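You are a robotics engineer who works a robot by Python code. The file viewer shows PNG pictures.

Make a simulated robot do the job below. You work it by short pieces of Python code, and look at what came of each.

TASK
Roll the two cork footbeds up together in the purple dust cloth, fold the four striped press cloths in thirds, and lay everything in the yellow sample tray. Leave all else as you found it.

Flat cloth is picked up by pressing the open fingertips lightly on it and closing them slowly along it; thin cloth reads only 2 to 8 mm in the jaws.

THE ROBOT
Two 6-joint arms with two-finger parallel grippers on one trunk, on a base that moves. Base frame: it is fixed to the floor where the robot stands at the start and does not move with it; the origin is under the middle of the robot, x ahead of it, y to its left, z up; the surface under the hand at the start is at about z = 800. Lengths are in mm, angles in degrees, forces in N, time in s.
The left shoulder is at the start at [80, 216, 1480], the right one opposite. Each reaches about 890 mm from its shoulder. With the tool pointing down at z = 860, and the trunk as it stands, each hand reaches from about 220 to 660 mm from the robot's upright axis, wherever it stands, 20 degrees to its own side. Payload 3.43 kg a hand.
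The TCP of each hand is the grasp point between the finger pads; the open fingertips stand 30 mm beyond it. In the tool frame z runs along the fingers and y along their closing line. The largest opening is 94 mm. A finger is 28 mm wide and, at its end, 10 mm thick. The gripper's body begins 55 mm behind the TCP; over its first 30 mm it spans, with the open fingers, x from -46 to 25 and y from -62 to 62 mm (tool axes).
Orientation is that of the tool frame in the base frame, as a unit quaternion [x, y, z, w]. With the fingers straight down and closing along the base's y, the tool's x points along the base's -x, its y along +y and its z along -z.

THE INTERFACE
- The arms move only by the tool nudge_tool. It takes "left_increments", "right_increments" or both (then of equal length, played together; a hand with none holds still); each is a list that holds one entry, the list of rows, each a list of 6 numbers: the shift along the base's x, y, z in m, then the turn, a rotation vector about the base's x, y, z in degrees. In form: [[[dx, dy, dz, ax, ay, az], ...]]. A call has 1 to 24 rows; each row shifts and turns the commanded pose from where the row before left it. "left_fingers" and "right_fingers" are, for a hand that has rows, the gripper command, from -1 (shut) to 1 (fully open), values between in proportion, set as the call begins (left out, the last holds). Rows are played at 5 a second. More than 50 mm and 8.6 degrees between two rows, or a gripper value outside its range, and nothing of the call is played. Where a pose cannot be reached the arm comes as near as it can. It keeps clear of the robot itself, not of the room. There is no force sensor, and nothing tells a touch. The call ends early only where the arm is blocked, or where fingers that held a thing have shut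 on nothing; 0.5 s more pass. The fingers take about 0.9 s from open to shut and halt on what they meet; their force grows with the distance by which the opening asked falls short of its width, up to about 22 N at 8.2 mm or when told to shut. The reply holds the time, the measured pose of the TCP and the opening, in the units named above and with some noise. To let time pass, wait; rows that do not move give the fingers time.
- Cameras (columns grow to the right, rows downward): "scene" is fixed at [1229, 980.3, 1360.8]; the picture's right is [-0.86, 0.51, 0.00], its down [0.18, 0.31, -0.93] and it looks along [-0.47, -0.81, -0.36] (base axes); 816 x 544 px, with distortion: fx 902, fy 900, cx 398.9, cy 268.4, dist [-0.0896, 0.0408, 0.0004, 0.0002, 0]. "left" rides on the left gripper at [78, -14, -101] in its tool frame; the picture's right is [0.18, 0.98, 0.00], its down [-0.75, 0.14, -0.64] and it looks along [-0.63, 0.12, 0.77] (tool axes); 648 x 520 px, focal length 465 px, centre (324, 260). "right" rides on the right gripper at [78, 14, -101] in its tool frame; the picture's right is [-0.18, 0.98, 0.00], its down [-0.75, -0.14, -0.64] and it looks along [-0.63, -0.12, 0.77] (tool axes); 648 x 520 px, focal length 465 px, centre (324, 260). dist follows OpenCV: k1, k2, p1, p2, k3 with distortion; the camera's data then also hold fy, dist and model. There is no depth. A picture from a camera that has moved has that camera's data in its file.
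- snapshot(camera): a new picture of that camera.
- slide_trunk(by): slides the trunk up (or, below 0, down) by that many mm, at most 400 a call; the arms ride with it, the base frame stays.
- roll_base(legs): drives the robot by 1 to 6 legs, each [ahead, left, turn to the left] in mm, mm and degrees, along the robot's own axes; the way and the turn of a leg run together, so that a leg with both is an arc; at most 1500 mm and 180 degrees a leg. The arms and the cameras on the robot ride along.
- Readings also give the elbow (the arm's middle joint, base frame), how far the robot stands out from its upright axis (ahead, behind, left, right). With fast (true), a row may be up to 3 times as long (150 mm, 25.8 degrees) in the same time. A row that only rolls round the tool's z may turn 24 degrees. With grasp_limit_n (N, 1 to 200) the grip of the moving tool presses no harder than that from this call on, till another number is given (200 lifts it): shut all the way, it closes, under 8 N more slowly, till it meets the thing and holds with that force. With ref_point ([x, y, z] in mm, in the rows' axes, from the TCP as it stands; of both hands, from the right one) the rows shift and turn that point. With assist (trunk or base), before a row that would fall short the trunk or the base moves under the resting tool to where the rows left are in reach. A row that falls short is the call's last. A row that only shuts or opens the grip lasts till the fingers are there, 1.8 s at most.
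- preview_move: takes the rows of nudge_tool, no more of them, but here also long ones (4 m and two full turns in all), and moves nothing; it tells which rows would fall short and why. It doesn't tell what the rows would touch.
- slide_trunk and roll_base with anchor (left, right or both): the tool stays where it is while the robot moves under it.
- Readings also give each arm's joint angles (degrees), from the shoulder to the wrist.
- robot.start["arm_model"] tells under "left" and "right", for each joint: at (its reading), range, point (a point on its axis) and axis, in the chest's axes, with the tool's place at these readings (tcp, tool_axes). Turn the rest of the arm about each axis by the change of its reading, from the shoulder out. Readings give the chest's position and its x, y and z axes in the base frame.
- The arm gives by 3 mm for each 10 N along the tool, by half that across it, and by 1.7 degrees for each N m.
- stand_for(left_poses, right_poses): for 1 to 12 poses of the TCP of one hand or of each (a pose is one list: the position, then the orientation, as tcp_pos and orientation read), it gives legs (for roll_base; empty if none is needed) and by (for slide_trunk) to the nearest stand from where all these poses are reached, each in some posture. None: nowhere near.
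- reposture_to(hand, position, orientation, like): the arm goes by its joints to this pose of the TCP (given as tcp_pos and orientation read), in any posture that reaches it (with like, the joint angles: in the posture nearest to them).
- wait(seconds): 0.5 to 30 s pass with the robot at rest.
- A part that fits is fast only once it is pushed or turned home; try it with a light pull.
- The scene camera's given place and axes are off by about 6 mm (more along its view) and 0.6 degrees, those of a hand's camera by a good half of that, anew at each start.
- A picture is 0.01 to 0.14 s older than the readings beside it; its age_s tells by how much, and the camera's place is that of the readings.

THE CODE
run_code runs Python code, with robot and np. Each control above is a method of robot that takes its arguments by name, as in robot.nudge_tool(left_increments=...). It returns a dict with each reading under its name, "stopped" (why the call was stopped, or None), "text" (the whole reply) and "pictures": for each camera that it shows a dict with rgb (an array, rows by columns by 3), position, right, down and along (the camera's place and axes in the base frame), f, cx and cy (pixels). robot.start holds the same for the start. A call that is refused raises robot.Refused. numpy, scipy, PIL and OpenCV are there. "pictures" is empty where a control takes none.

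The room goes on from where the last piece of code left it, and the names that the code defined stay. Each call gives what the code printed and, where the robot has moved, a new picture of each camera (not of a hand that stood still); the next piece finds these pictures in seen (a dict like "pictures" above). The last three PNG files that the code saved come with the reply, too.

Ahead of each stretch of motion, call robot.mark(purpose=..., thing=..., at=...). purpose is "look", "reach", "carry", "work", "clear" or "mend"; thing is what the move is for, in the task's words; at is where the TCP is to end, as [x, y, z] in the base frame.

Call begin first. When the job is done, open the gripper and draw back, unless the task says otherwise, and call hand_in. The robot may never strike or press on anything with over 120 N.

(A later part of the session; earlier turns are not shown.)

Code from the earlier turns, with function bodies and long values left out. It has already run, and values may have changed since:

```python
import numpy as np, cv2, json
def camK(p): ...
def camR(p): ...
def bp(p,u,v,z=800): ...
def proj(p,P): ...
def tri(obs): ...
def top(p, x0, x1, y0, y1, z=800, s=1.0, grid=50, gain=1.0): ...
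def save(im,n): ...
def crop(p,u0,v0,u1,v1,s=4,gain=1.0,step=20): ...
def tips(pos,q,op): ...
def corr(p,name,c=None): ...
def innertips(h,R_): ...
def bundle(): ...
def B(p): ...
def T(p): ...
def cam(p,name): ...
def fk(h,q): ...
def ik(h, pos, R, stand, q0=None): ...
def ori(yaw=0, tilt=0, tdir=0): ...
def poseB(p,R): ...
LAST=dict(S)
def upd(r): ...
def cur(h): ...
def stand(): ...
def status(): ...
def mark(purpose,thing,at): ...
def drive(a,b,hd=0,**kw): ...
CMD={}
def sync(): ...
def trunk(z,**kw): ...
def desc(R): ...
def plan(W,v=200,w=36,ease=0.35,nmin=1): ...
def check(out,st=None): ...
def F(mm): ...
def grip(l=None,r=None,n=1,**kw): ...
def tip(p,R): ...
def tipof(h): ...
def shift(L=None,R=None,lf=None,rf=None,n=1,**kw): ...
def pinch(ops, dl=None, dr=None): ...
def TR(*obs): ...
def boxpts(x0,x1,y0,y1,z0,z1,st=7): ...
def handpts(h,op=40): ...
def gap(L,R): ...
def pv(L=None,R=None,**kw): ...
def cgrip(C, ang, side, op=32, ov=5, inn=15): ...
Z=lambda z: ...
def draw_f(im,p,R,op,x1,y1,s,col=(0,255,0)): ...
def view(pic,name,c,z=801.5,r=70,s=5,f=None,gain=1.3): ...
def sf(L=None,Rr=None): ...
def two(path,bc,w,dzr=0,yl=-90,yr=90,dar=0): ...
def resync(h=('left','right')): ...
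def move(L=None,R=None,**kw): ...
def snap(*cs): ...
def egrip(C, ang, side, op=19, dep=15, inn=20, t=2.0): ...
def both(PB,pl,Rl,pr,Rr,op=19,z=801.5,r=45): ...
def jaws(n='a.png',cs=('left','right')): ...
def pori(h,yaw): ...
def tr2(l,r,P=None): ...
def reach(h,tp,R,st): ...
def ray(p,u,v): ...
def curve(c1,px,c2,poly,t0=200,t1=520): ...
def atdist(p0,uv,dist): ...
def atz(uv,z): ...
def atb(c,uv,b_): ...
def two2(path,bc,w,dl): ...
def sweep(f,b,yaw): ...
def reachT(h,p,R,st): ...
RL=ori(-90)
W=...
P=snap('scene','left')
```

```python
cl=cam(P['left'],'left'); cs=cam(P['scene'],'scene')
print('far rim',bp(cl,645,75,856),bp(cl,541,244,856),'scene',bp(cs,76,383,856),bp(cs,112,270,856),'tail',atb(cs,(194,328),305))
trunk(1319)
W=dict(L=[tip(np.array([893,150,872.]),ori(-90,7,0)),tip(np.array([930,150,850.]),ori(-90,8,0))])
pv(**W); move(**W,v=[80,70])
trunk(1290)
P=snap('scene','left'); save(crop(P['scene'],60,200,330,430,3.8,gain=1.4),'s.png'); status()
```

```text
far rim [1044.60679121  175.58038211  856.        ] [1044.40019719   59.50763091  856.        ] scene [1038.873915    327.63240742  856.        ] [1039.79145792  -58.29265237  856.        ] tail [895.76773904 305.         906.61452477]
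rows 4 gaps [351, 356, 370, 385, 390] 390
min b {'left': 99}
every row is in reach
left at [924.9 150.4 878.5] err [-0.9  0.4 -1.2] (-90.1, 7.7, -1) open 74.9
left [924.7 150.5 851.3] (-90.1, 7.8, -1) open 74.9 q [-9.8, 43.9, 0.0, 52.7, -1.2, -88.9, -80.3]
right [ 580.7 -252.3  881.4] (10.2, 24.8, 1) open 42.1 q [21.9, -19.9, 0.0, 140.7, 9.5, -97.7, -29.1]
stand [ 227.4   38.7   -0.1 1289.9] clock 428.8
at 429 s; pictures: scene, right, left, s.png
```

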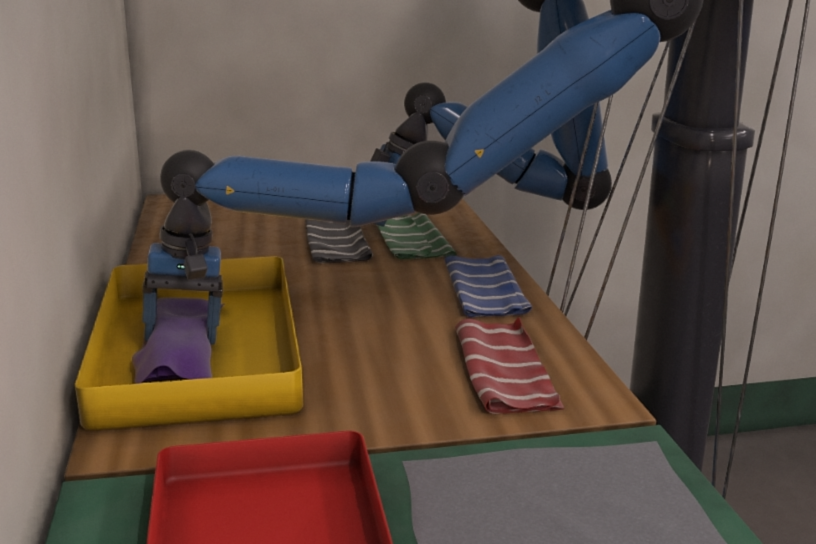

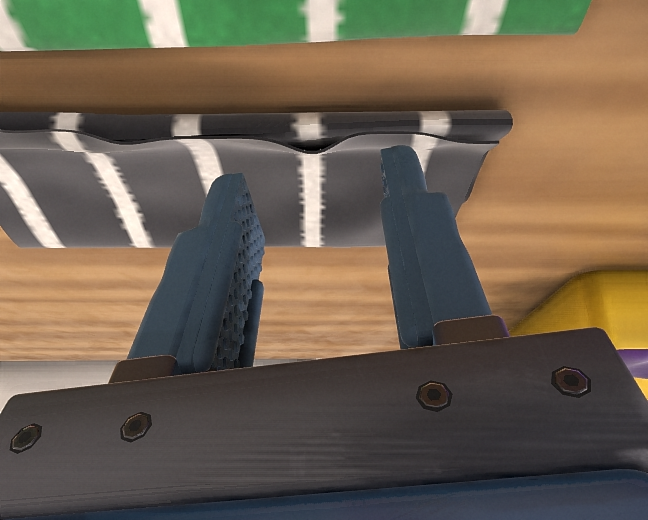

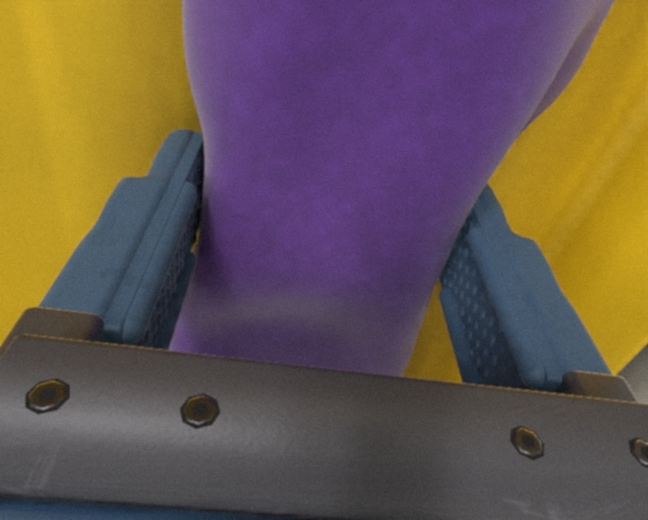

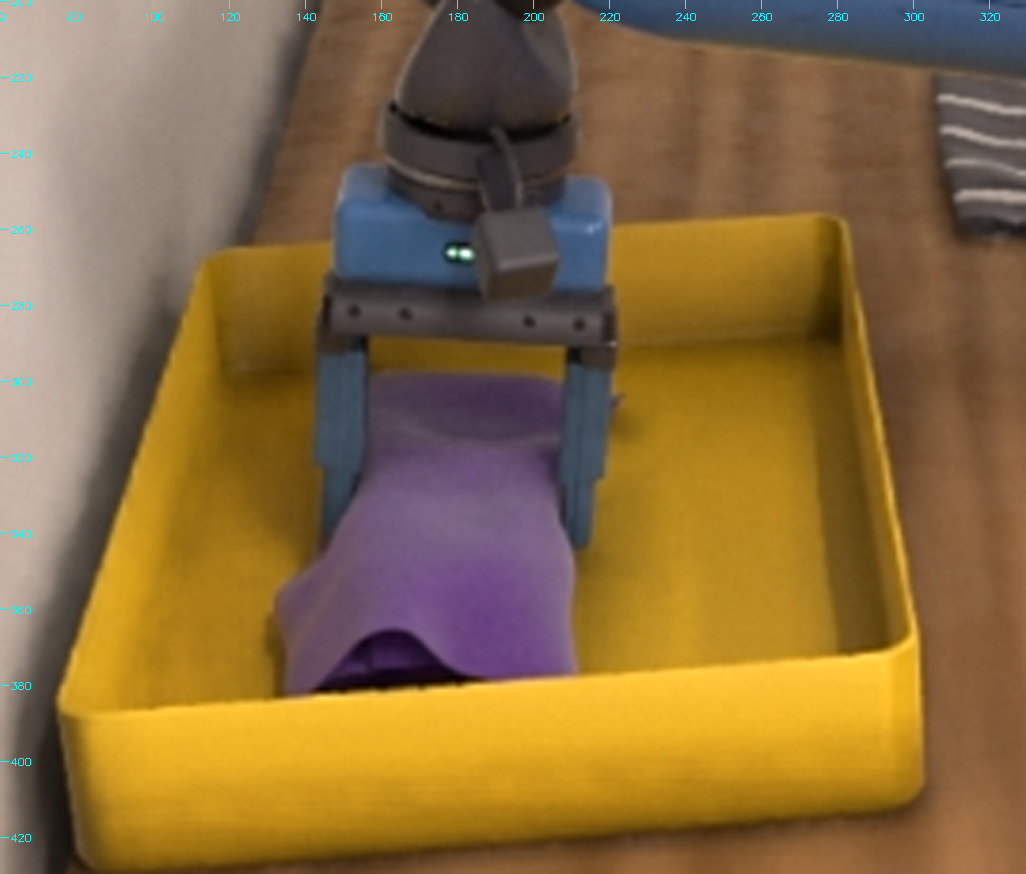

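```python
W=dict(L=[tip(np.array([955,150,819.]),ori(-90,9,0)),tip(np.array([970,150,813.]),ori(-90,10.5,0))])
pv(**W); move(**W,v=[50,35])
mark('clear','purple roll',(930,150,930))
grip(l=F(90),grasp_limit_n=200)
P=snap('scene','left'); save(crop(P['scene'],60,200,330,430,3.8,gain=1.4),'s.png'); status()
```

```text
rows 3 gaps [390, 396, 410, 416] 416
min b {'left': 99}
every row is in reach
left at [963.9 149.4 843.6] err [-0.7 -0.6  1.1] (-89.8, 10.6, 1) open 74.9
open 89.6 42.1
left [966.  149.5 843.4] (-89.8, 10.6, 1) open 89.6 q [-9.5, 54.0, 0.0, 31.5, -1.9, -75.1, -79.9]
right [ 580.9 -252.2  880.8] (10.2, 24.8, 1) open 42.1 q [21.9, -20.0, 0.0, 140.7, 9.5, -97.6, -29.1]
stand [ 227.9   38.7   -0.1 1289.9] clock 431.4
at 432 s; pictures: scene, left, s.png
```

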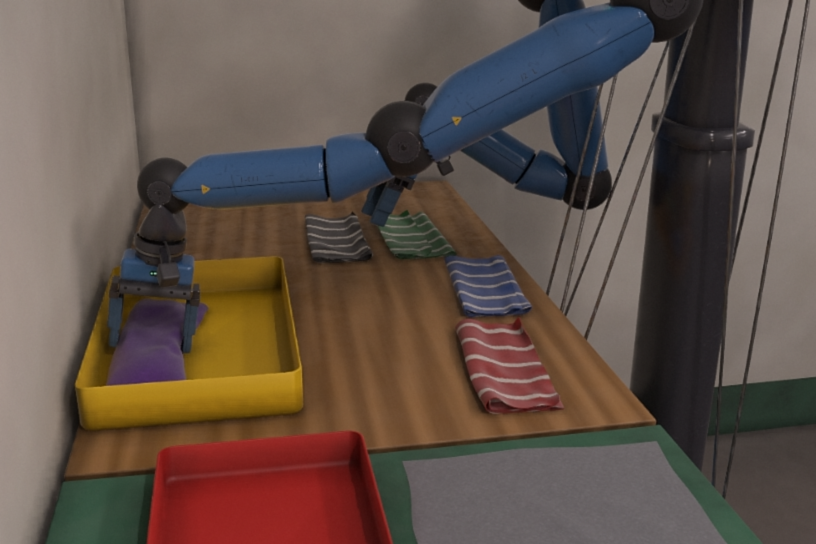

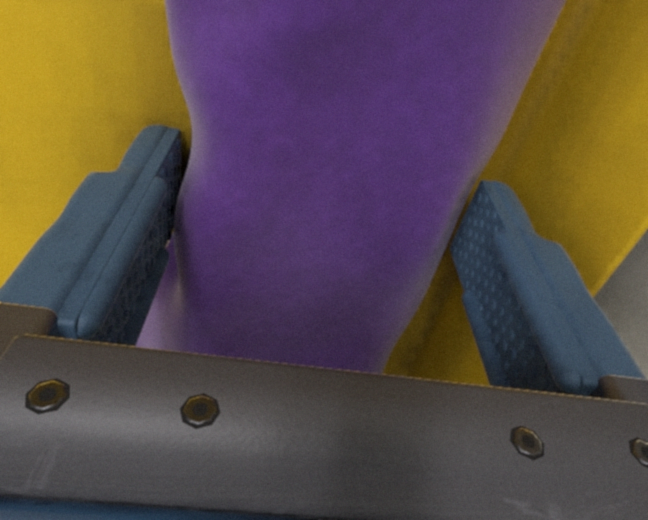

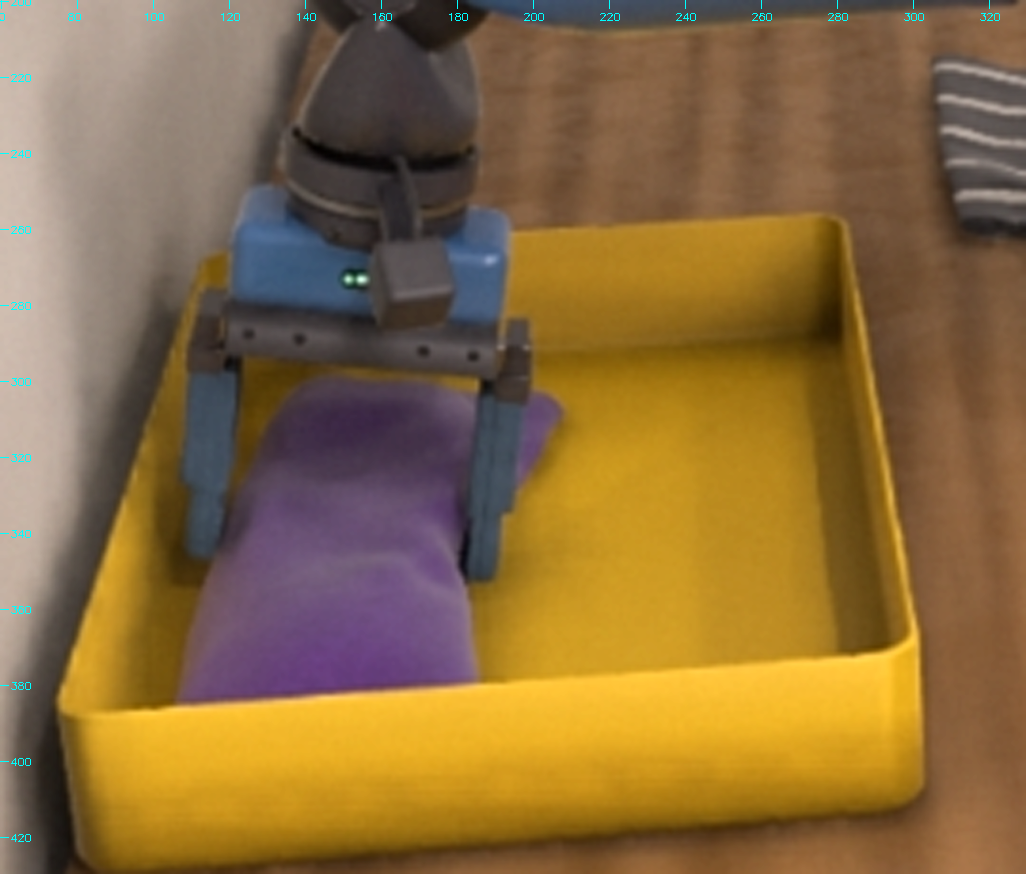

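```python
trunk(1375)
Pt=snap('scene','left'); cl=cam(Pt['left'],'left')
save(top(cl,760,1060,-100,260,z=812,s=2.8,grid=20,gain=1.4),'a.png'); save(crop(Pt['scene'],60,200,330,430,3.8,gain=1.4),'s.png')
st=(186,86,0,1375)
for n,(l,r) in dict(blue=((450,52,830),(438,-94,830)),blueup=((480,80,880),(470,-65,880)),red=((505,348,830),(490,204,830)),mid=((680,200,925),(680,55,925)),over=((838,222,925),(838,78,925)),place=((838,222,833),(838,78,833))).items():
    print(n,reachT('left',l,ori(0),st),reachT('right',r,ori(0),st),gap((np.array(l,float),ori(0)),(np.array(r,float),ori(0))))
```

```text
blue (0.0, [-54, -7, 108, 0, -101, 54], 'elbow z', 1010) (0.0, [-12, -29, 125, 0, -96, 12], 'elbow z', 1040) 22.109726366465956
blueup (0.0, [-46, -6, 116, 0, -110, 46], 'elbow z', 1010) (0.0, [-18, -22, 129, 0, -107, 18], 'elbow z', 1024) 21.199292441022646
red (0.0, [11, -18, 117, 0, -100, -11], 'elbow z', 1018) (0.0, [-56, 7, 92, 0, -99, 56], 'elbow z', 1020) 20.015993605114883
mid (0.0, [-14, 14, 101, 0, -114, 14], 'elbow z', 1031) (0.0, [-24, 18, 95, 0, -113, 24], 'elbow z', 1041) 21.0
over (0.0, [-8, 39, 59, 0, -99, 8], 'elbow z', 1118) (0.0, [-20, 47, 45, 0, -92, 20], 'elbow z', 1154) 20.0
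place (0.0, [-8, 43, 37, 0, -79, 8], 'elbow z', 1133) (8.9, [-20, 55, 13, 0, -66, 20], 'elbow z', 1197) 20.0
at 433 s; pictures: scene, right, left, a.png, s.png
```

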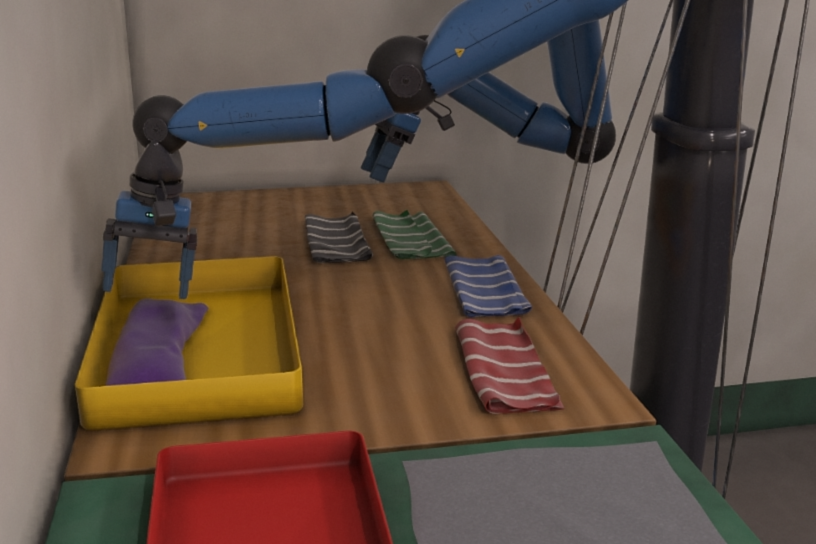

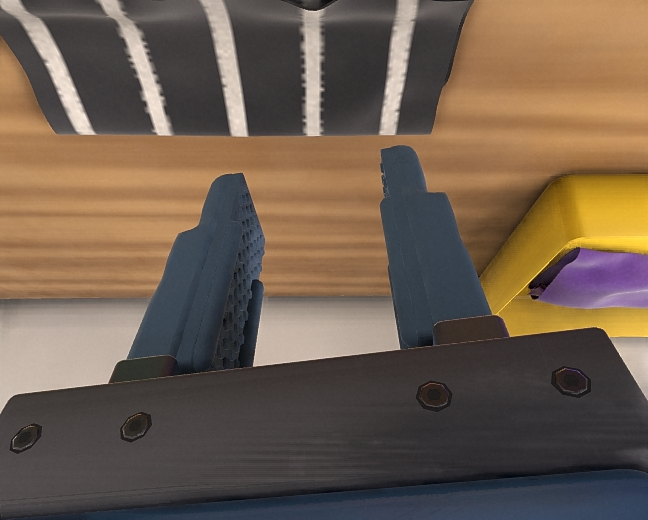

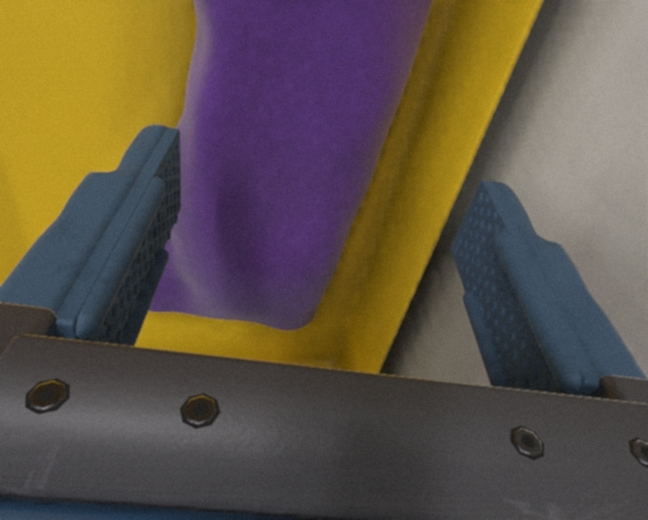

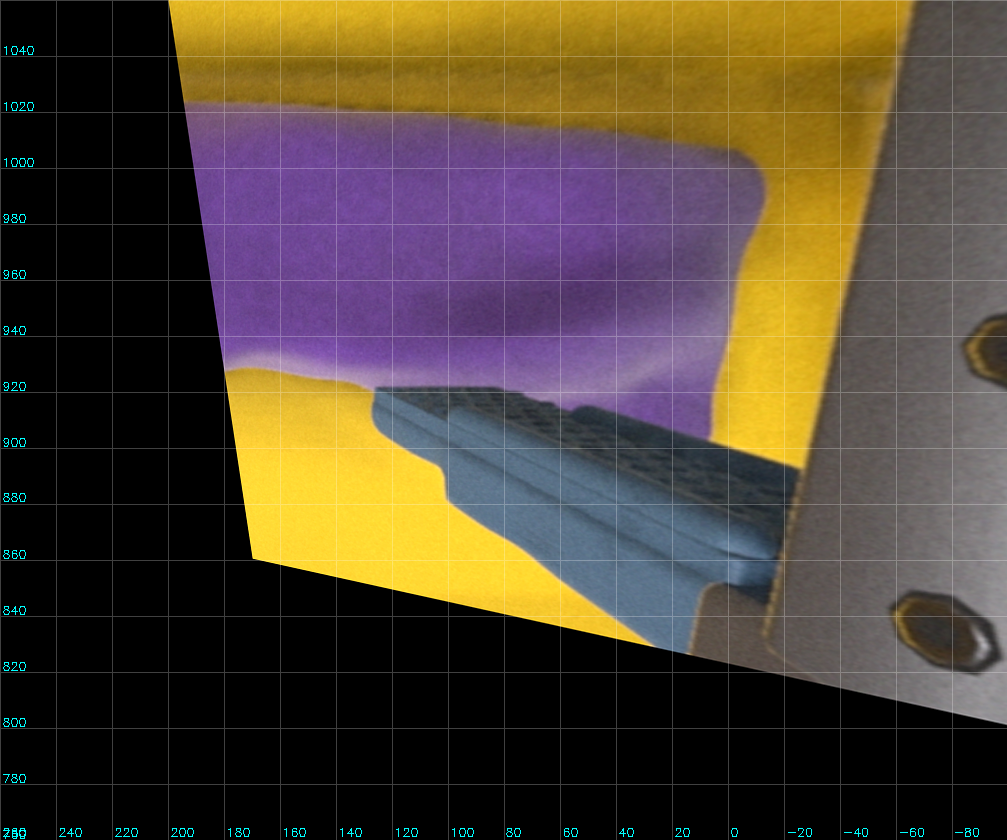

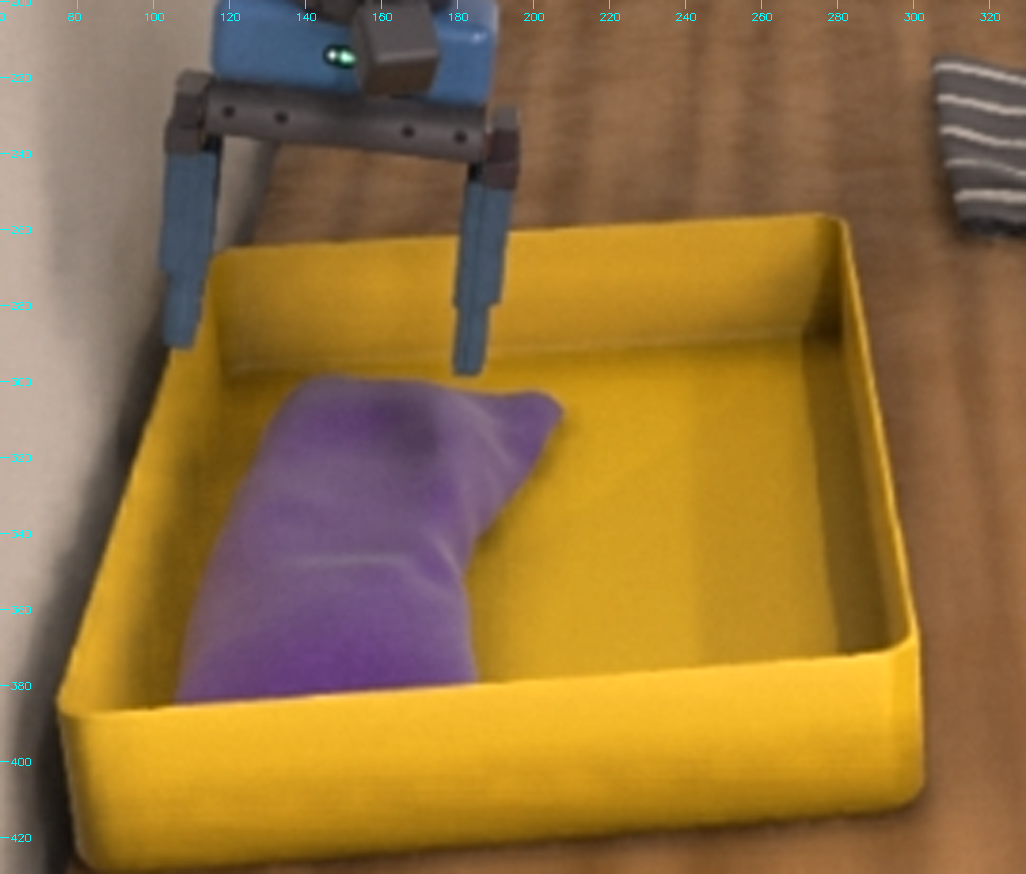

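```python
mark('reach','blue press cloth',(444,-22,831))
drive(192,80,0)
W=dict(L=[tip(np.array([760,150,895.]),ori(-60,6,0)),tip(np.array([560,95,870.]),ori(-20,2,0)),tip(np.array([453,68,852.]),ori(-4))],
       R=[tip(np.array([500,-190,905.]),ori(4,14,0)),tip(np.array([455,-135,870.]),ori(-2,4,0)),tip(np.array([436,-112,852.]),ori(-4))])
pv(**W); move(**W,lf=F(40),rf=F(40),v=190,w=42)
Pc=snap('scene','left','right'); status()
```

```text
rows 15 gaps [415, 407, 382, 353, 324, 296, 268, 240, 212, 183, 152, 123, 98, 75, 60, 56] 56
min b {'left': 2, 'right': -273}
every row is in reach
left at [454.6  66.  881.1] err [ 1.6 -2.  -0.9] (-4.3, 0.2, -172) open 40.3
right at [ 437.  -112.5  881.2] err [ 1.  -0.5 -0.8] (-4.1, 0.2, 143) open 39.2
left [454.6  66.  881.1] (-4.3, 0.2, -172) open 40.3 q [-51.2, -8.3, 0.0, 118.5, 0.2, -110.3, 47.1]
right [ 437.  -112.5  881.2] (-4.1, 0.2, 143) open 39.2 q [-7.6, -29.8, 0.0, 134.3, 0.2, -104.6, 11.7]
stand [ 190.5   80.5    0.2 1375.5] clock 438.9
at 439 s; pictures: scene, right, left
```

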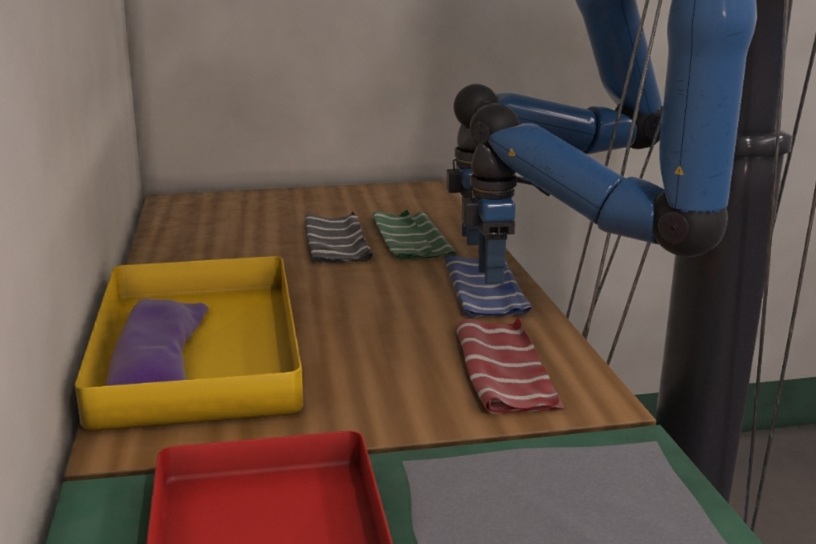

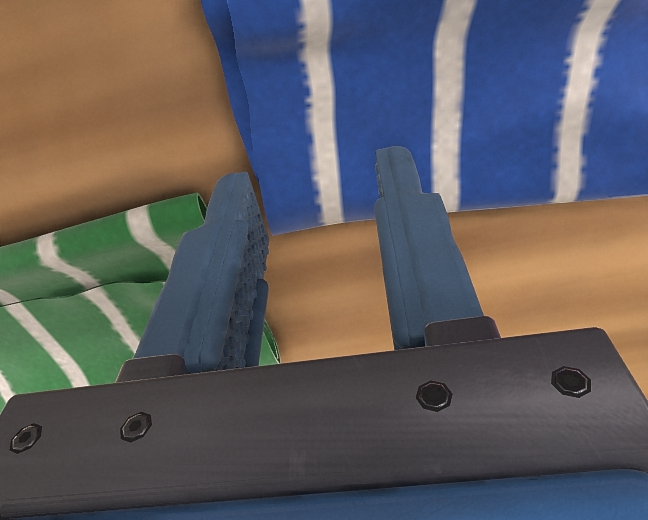

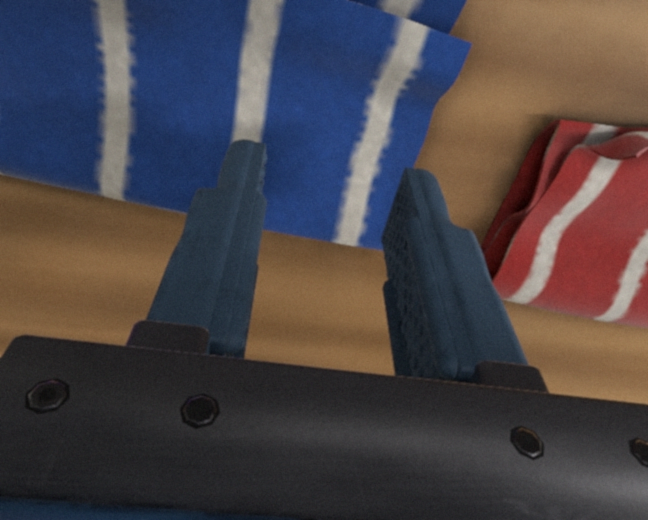

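```python
sync()
save(view(Pc,'left',(455,70),z=805,r=70,s=5,gain=1.6),'a.png'); save(view(Pc,'right',(435,-115),z=805,r=70,s=5,gain=1.3),'b.png')
```

```text
at 439 s; pictures: a.png, b.png
```

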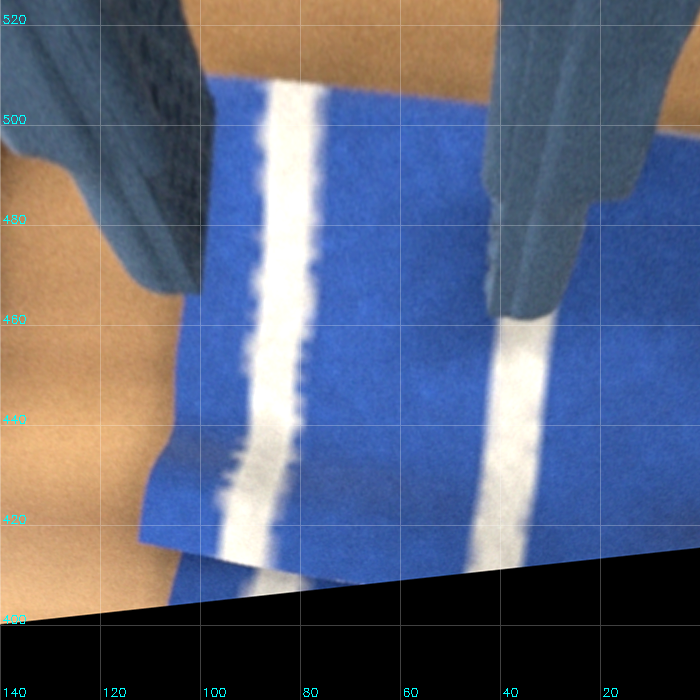

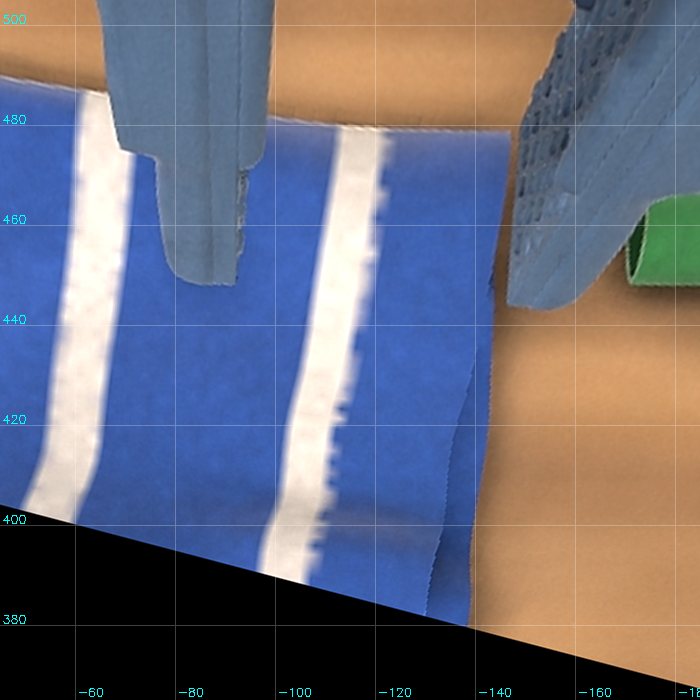

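```python
print(status())
P=snap('scene','left','right')
from PIL import Image
for k in ('scene','left','right'):
    Image.fromarray(P[k]['rgb']).save(k+'_now.png')
```

```text
left [454.6  66.  881.1] (-4.3, 0.2, -172) open 40.3 q [-51.2, -8.3, 0.0, 118.5, 0.2, -110.3, 47.1]
right [ 437.  -112.5  881.2] (-4.1, 0.2, 143) open 39.2 q [-7.6, -29.8, 0.0, 134.3, 0.2, -104.6, 11.7]
stand [ 190.5   80.5    0.2 1375.5] clock 438.9
None
at 439 s; pictures: scene_now.png, left_now.png, right_now.png
```

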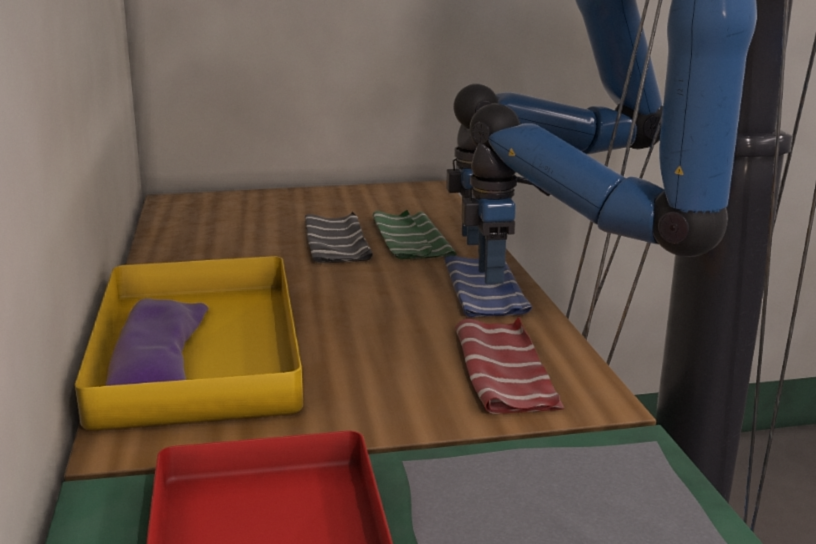

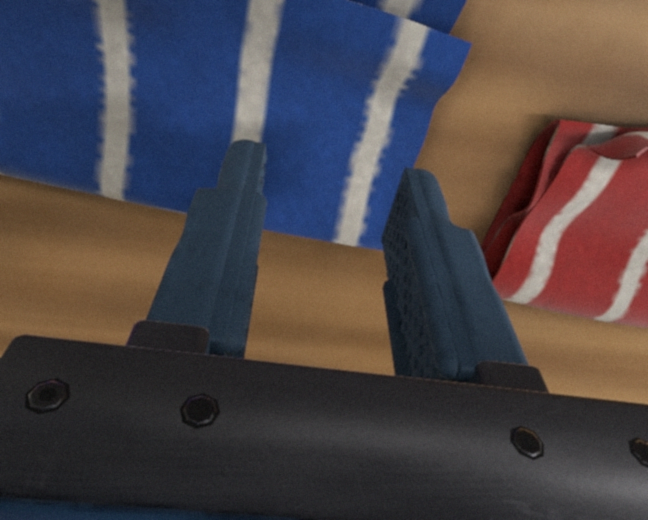

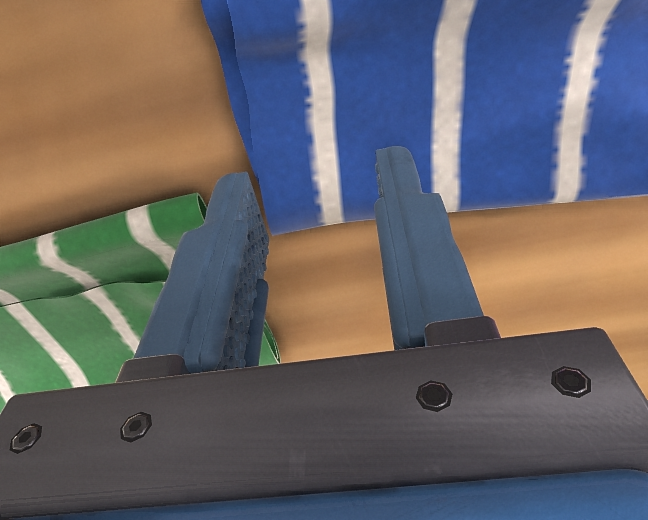

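```python
a=view(P,'left',(455,75),z=806,r=80,s=4)
b=view(P,'right',(435,-111),z=806,r=80,s=4)
save(np.hstack([a,b]),'v.png')
```

```text
at 439 s; pictures: v.png
```

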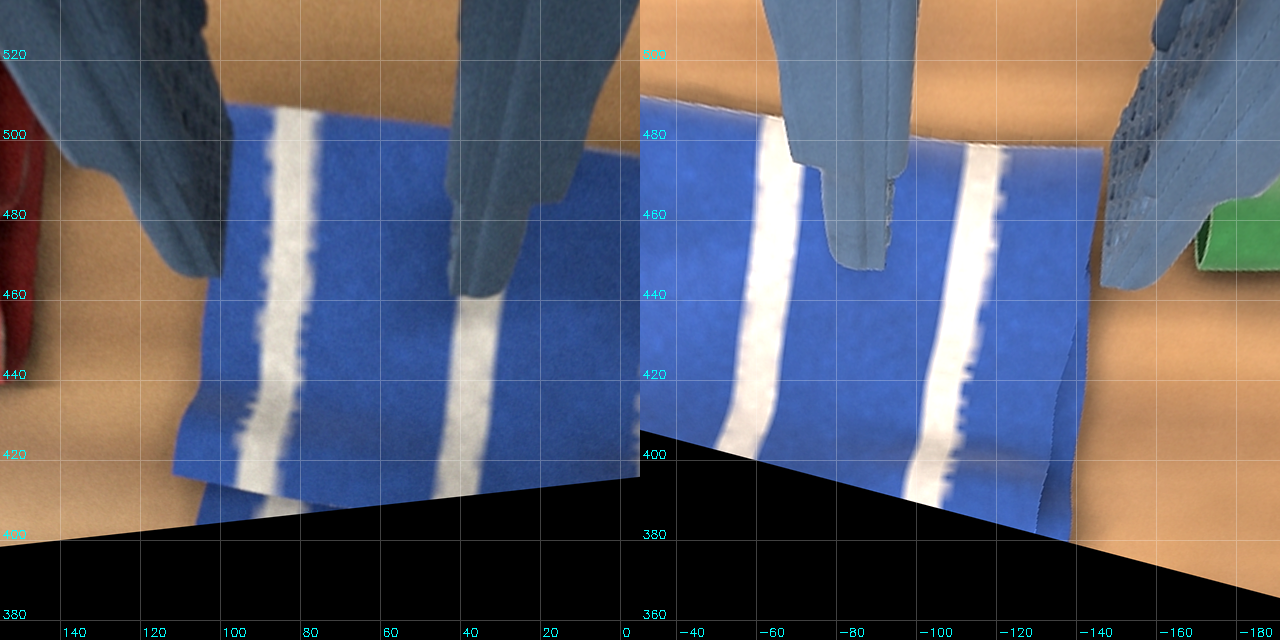

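```python
mark('reach','blue press cloth',(457,74.5,831.2))
Rl=ori(-5,0.18,180); Rr=ori(-5,0.18,180)
move(L=[((457,74.5,850),Rl),((457,74.5,831.2),Rl)],R=[((434,-110.5,850),Rr),((434,-110.5,831.2),Rr)],v=[120,50])
print(status())
P=snap('left','right')
save(np.hstack([crop(P[c],160,20,500,300,s=2,gain=1.6 if c=='left' else 1.15) for c in ('left','right')]),'a.png')
```

```text
left at [456.4  74.2 833.4] err [-0.6 -0.3  2.2] (-4.7, 0.3, 8) open 39.2
right at [ 434.1 -110.7  833.4] err [ 0.1 -0.2  2.2] (-4.7, 0.1, -82) open 38.9
left [456.4  74.2 833.4] (-4.7, 0.3, 8) open 39.2 q [-50.1, -10.4, 0.0, 111.7, -0.3, -101.2, 45.4]
right [ 434.1 -110.7  833.4] (-4.7, 0.1, -82) open 38.9 q [-8.6, -30.7, 0.0, 126.1, 0.0, -95.5, 13.2]
stand [ 189.5   80.8    0.2 1375.5] clock 440.7
None
at 441 s; pictures: scene, right, left, a.png
```

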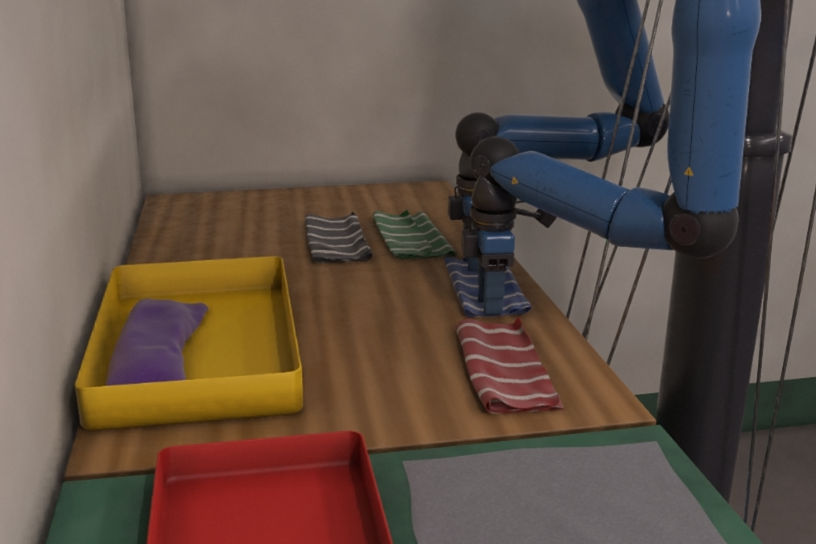

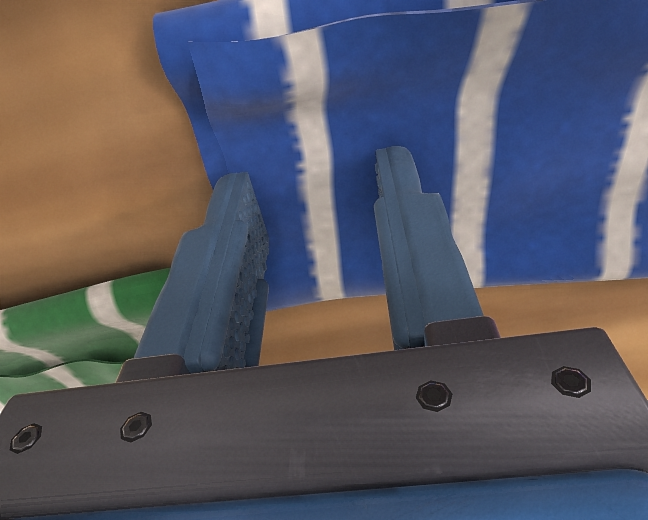

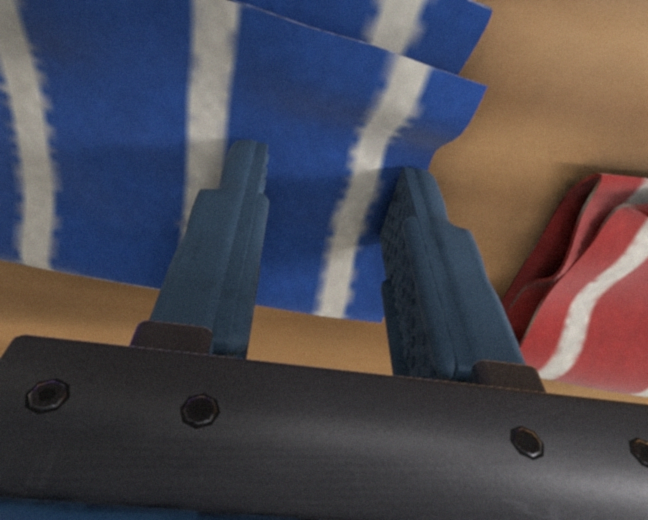

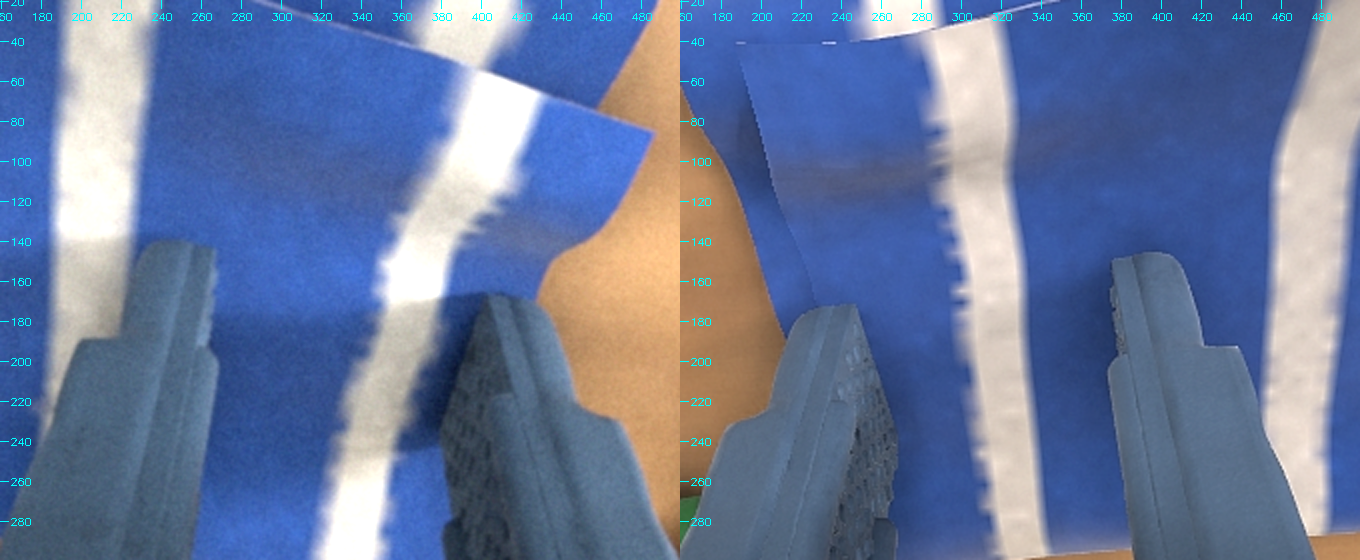

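```python
mark('reach','blue press cloth',(455,57,831.2))
u=np.array([0.087,0.996,0])
pinch([39,27,15],-u,u)
P=snap('left','right')
save(np.hstack([crop(P[c],160,20,500,300,s=2,gain=1.6 if c=='left' else 1.15) for c in ('left','right')]),'a.png')
print(status())
```

```text
open 26.6 27.4; open 15.5 14.0; 
left [455.9  62.8 833.4] (-4.8, 0.3, 34) open 15.5 q [-51.6, -9.0, 0.0, 110.4, -0.2, -101.4, 46.8]
right [435.2 -98.8 833.3] (-5.2, 0.5, -83) open 14.0 q [-12.9, -30.1, 0.0, 125.8, -0.4, -95.8, 17.9]
stand [ 189.6   80.9    0.2 1375.5] clock 442.8
None
at 443 s; pictures: scene, right, left, a.png
```

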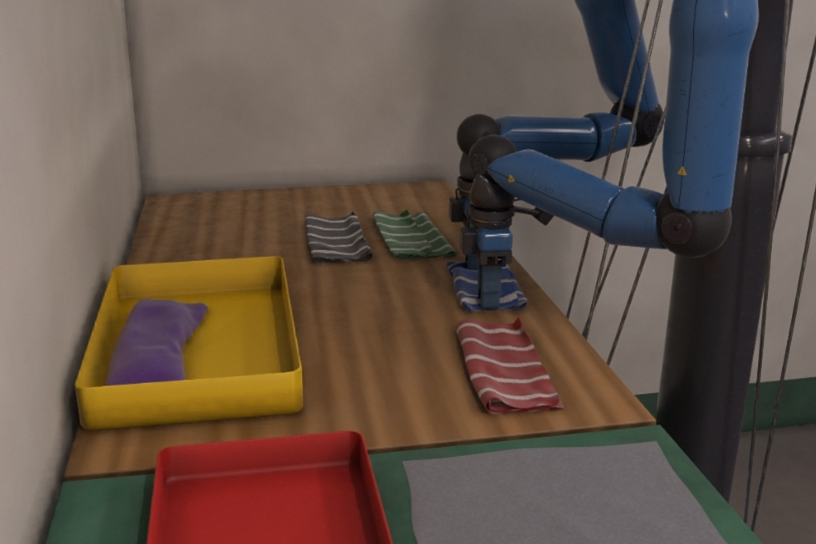

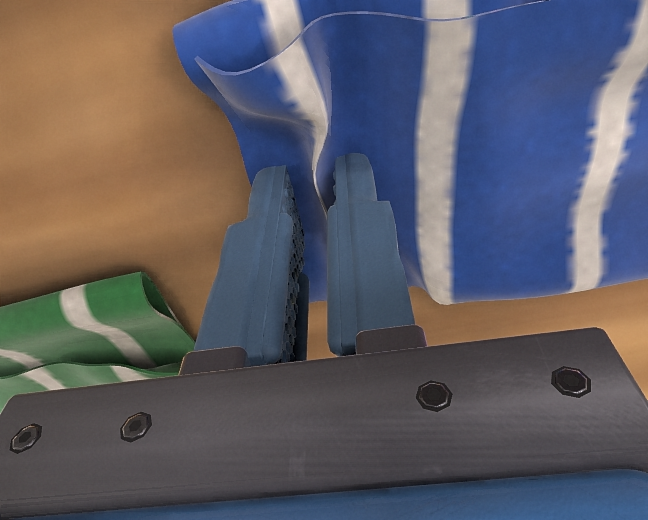

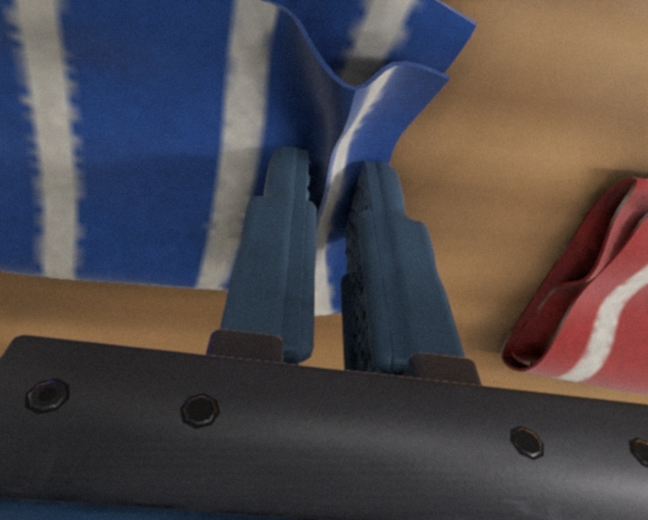

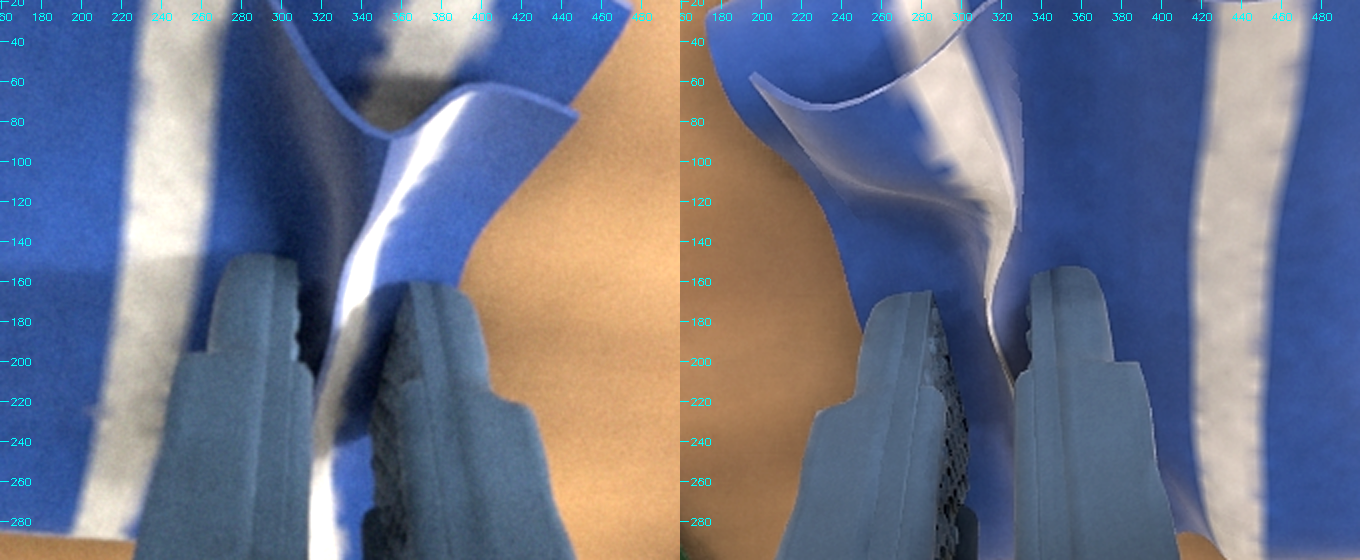

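```python
shift(L=-u*3.5,R=u*3.5,lf=-1,rf=-1,n=4)
print(LAST['left_opening'],LAST['right_opening'],LAST['stopped'])
P=snap('left','right')
save(np.hstack([crop(P[c],160,20,500,300,s=2,gain=1.6 if c=='left' else 1.15) for c in ('left','right')]),'a.png')
print(status())
```

```text
2.9 5.0 None
left [455.4  58.9 833.6] (-4.9, 0.1, 7) open 2.9 q [-52.0, -8.6, 0.0, 110.1, 0.0, -101.5, 47.2]
right [435.6 -95.3 833.4] (-5.2, 0.4, -101) open 5.0 q [-13.8, -29.9, 0.0, 125.7, -0.2, -96.0, 18.8]
stand [ 189.9   80.8    0.2 1375.5] clock 449.0
None
at 449 s; pictures: scene, right, left, a.png
```

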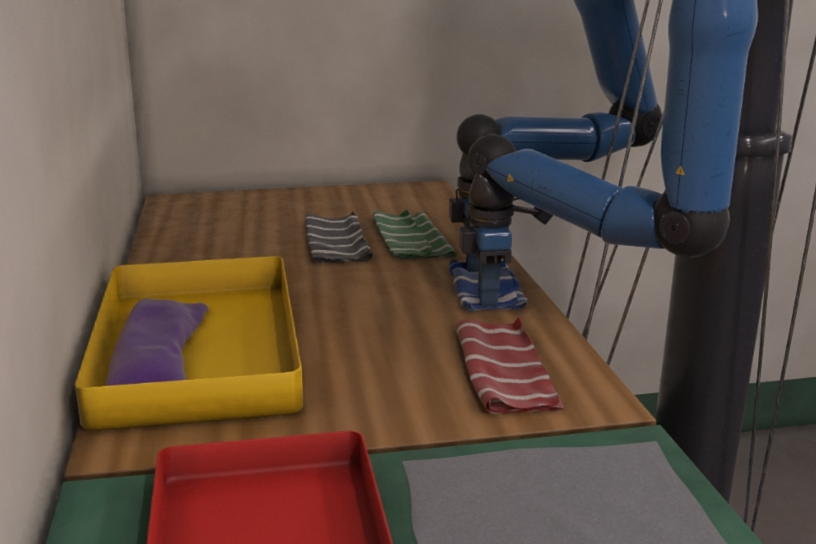

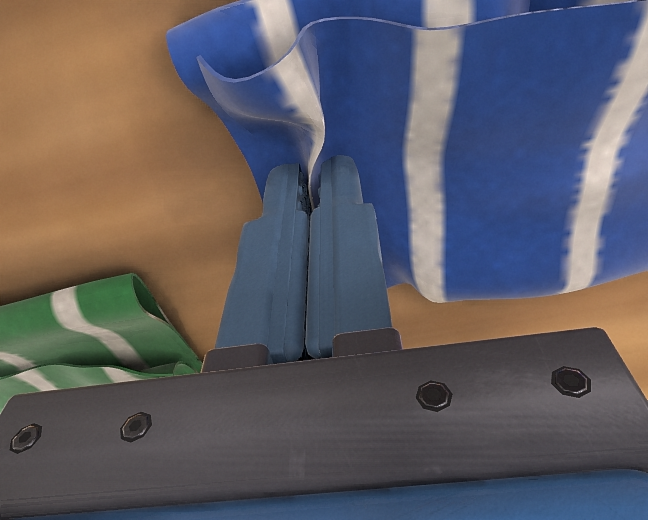

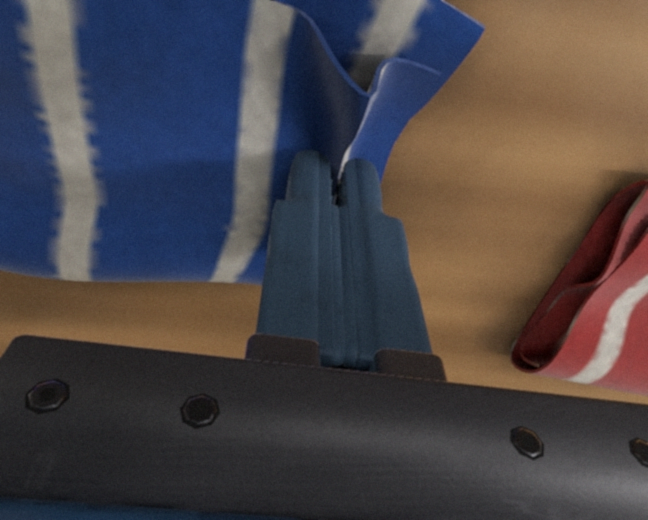

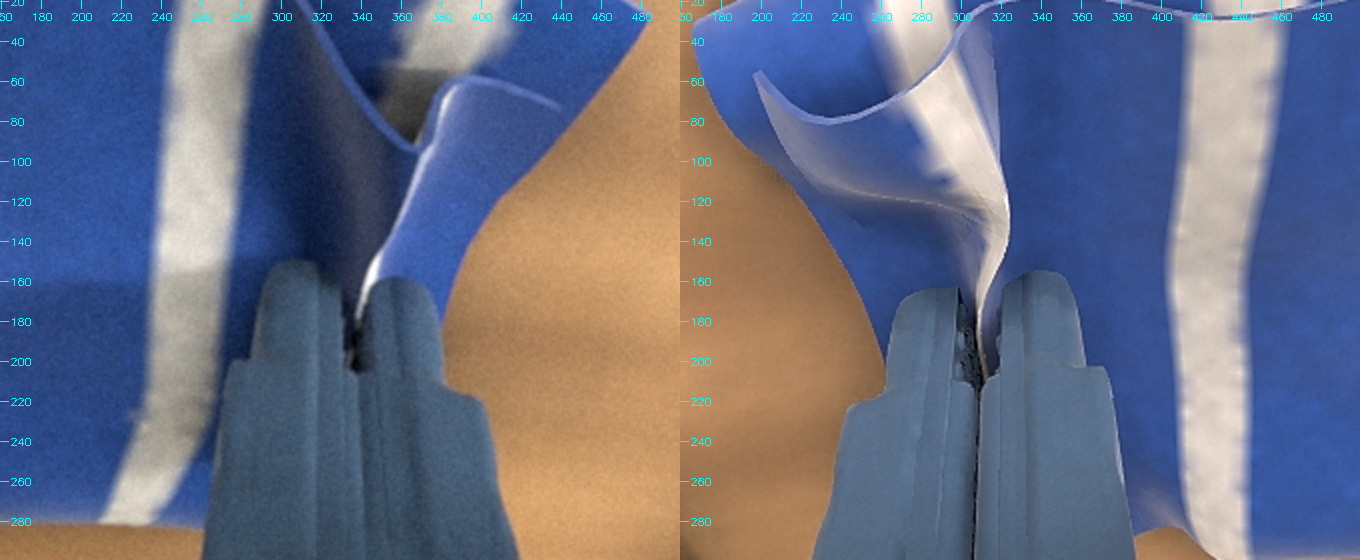

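```python
mark('carry','blue press cloth',(838,212,835))
pl,pr=CMD['left'][0].copy(),CMD['right'][0].copy()
move(L=[(pl+[0,0,27],None)],R=[(pr+[0,0,27],None)],v=50)
P=snap('scene','left','right')
save(crop(P['scene'],420,220,560,340,s=7,gain=1.5),'a.png')
print(status())
```

```text
left at [455.   59.1 858.7] err [-0.7  0.   0.5] (-4.9, 0.1, -173) open 2.5
right at [435.7 -94.8 858.7] err [0.3 0.2 0.5] (-5.0, 0.3, -109) open 2.5
left [455.   59.1 858.7] (-4.9, 0.1, -173) open 2.5 q [-52.0, -8.2, 0.0, 114.2, 0.1, -106.1, 47.2]
right [435.7 -94.8 858.7] (-5.0, 0.3, -109) open 2.5 q [-14.0, -29.8, 0.0, 130.3, -0.2, -100.6, 18.9]
stand [ 190.4   80.5    0.2 1375.5] clock 450.7
None
at 451 s; pictures: scene, right, left, a.png
```

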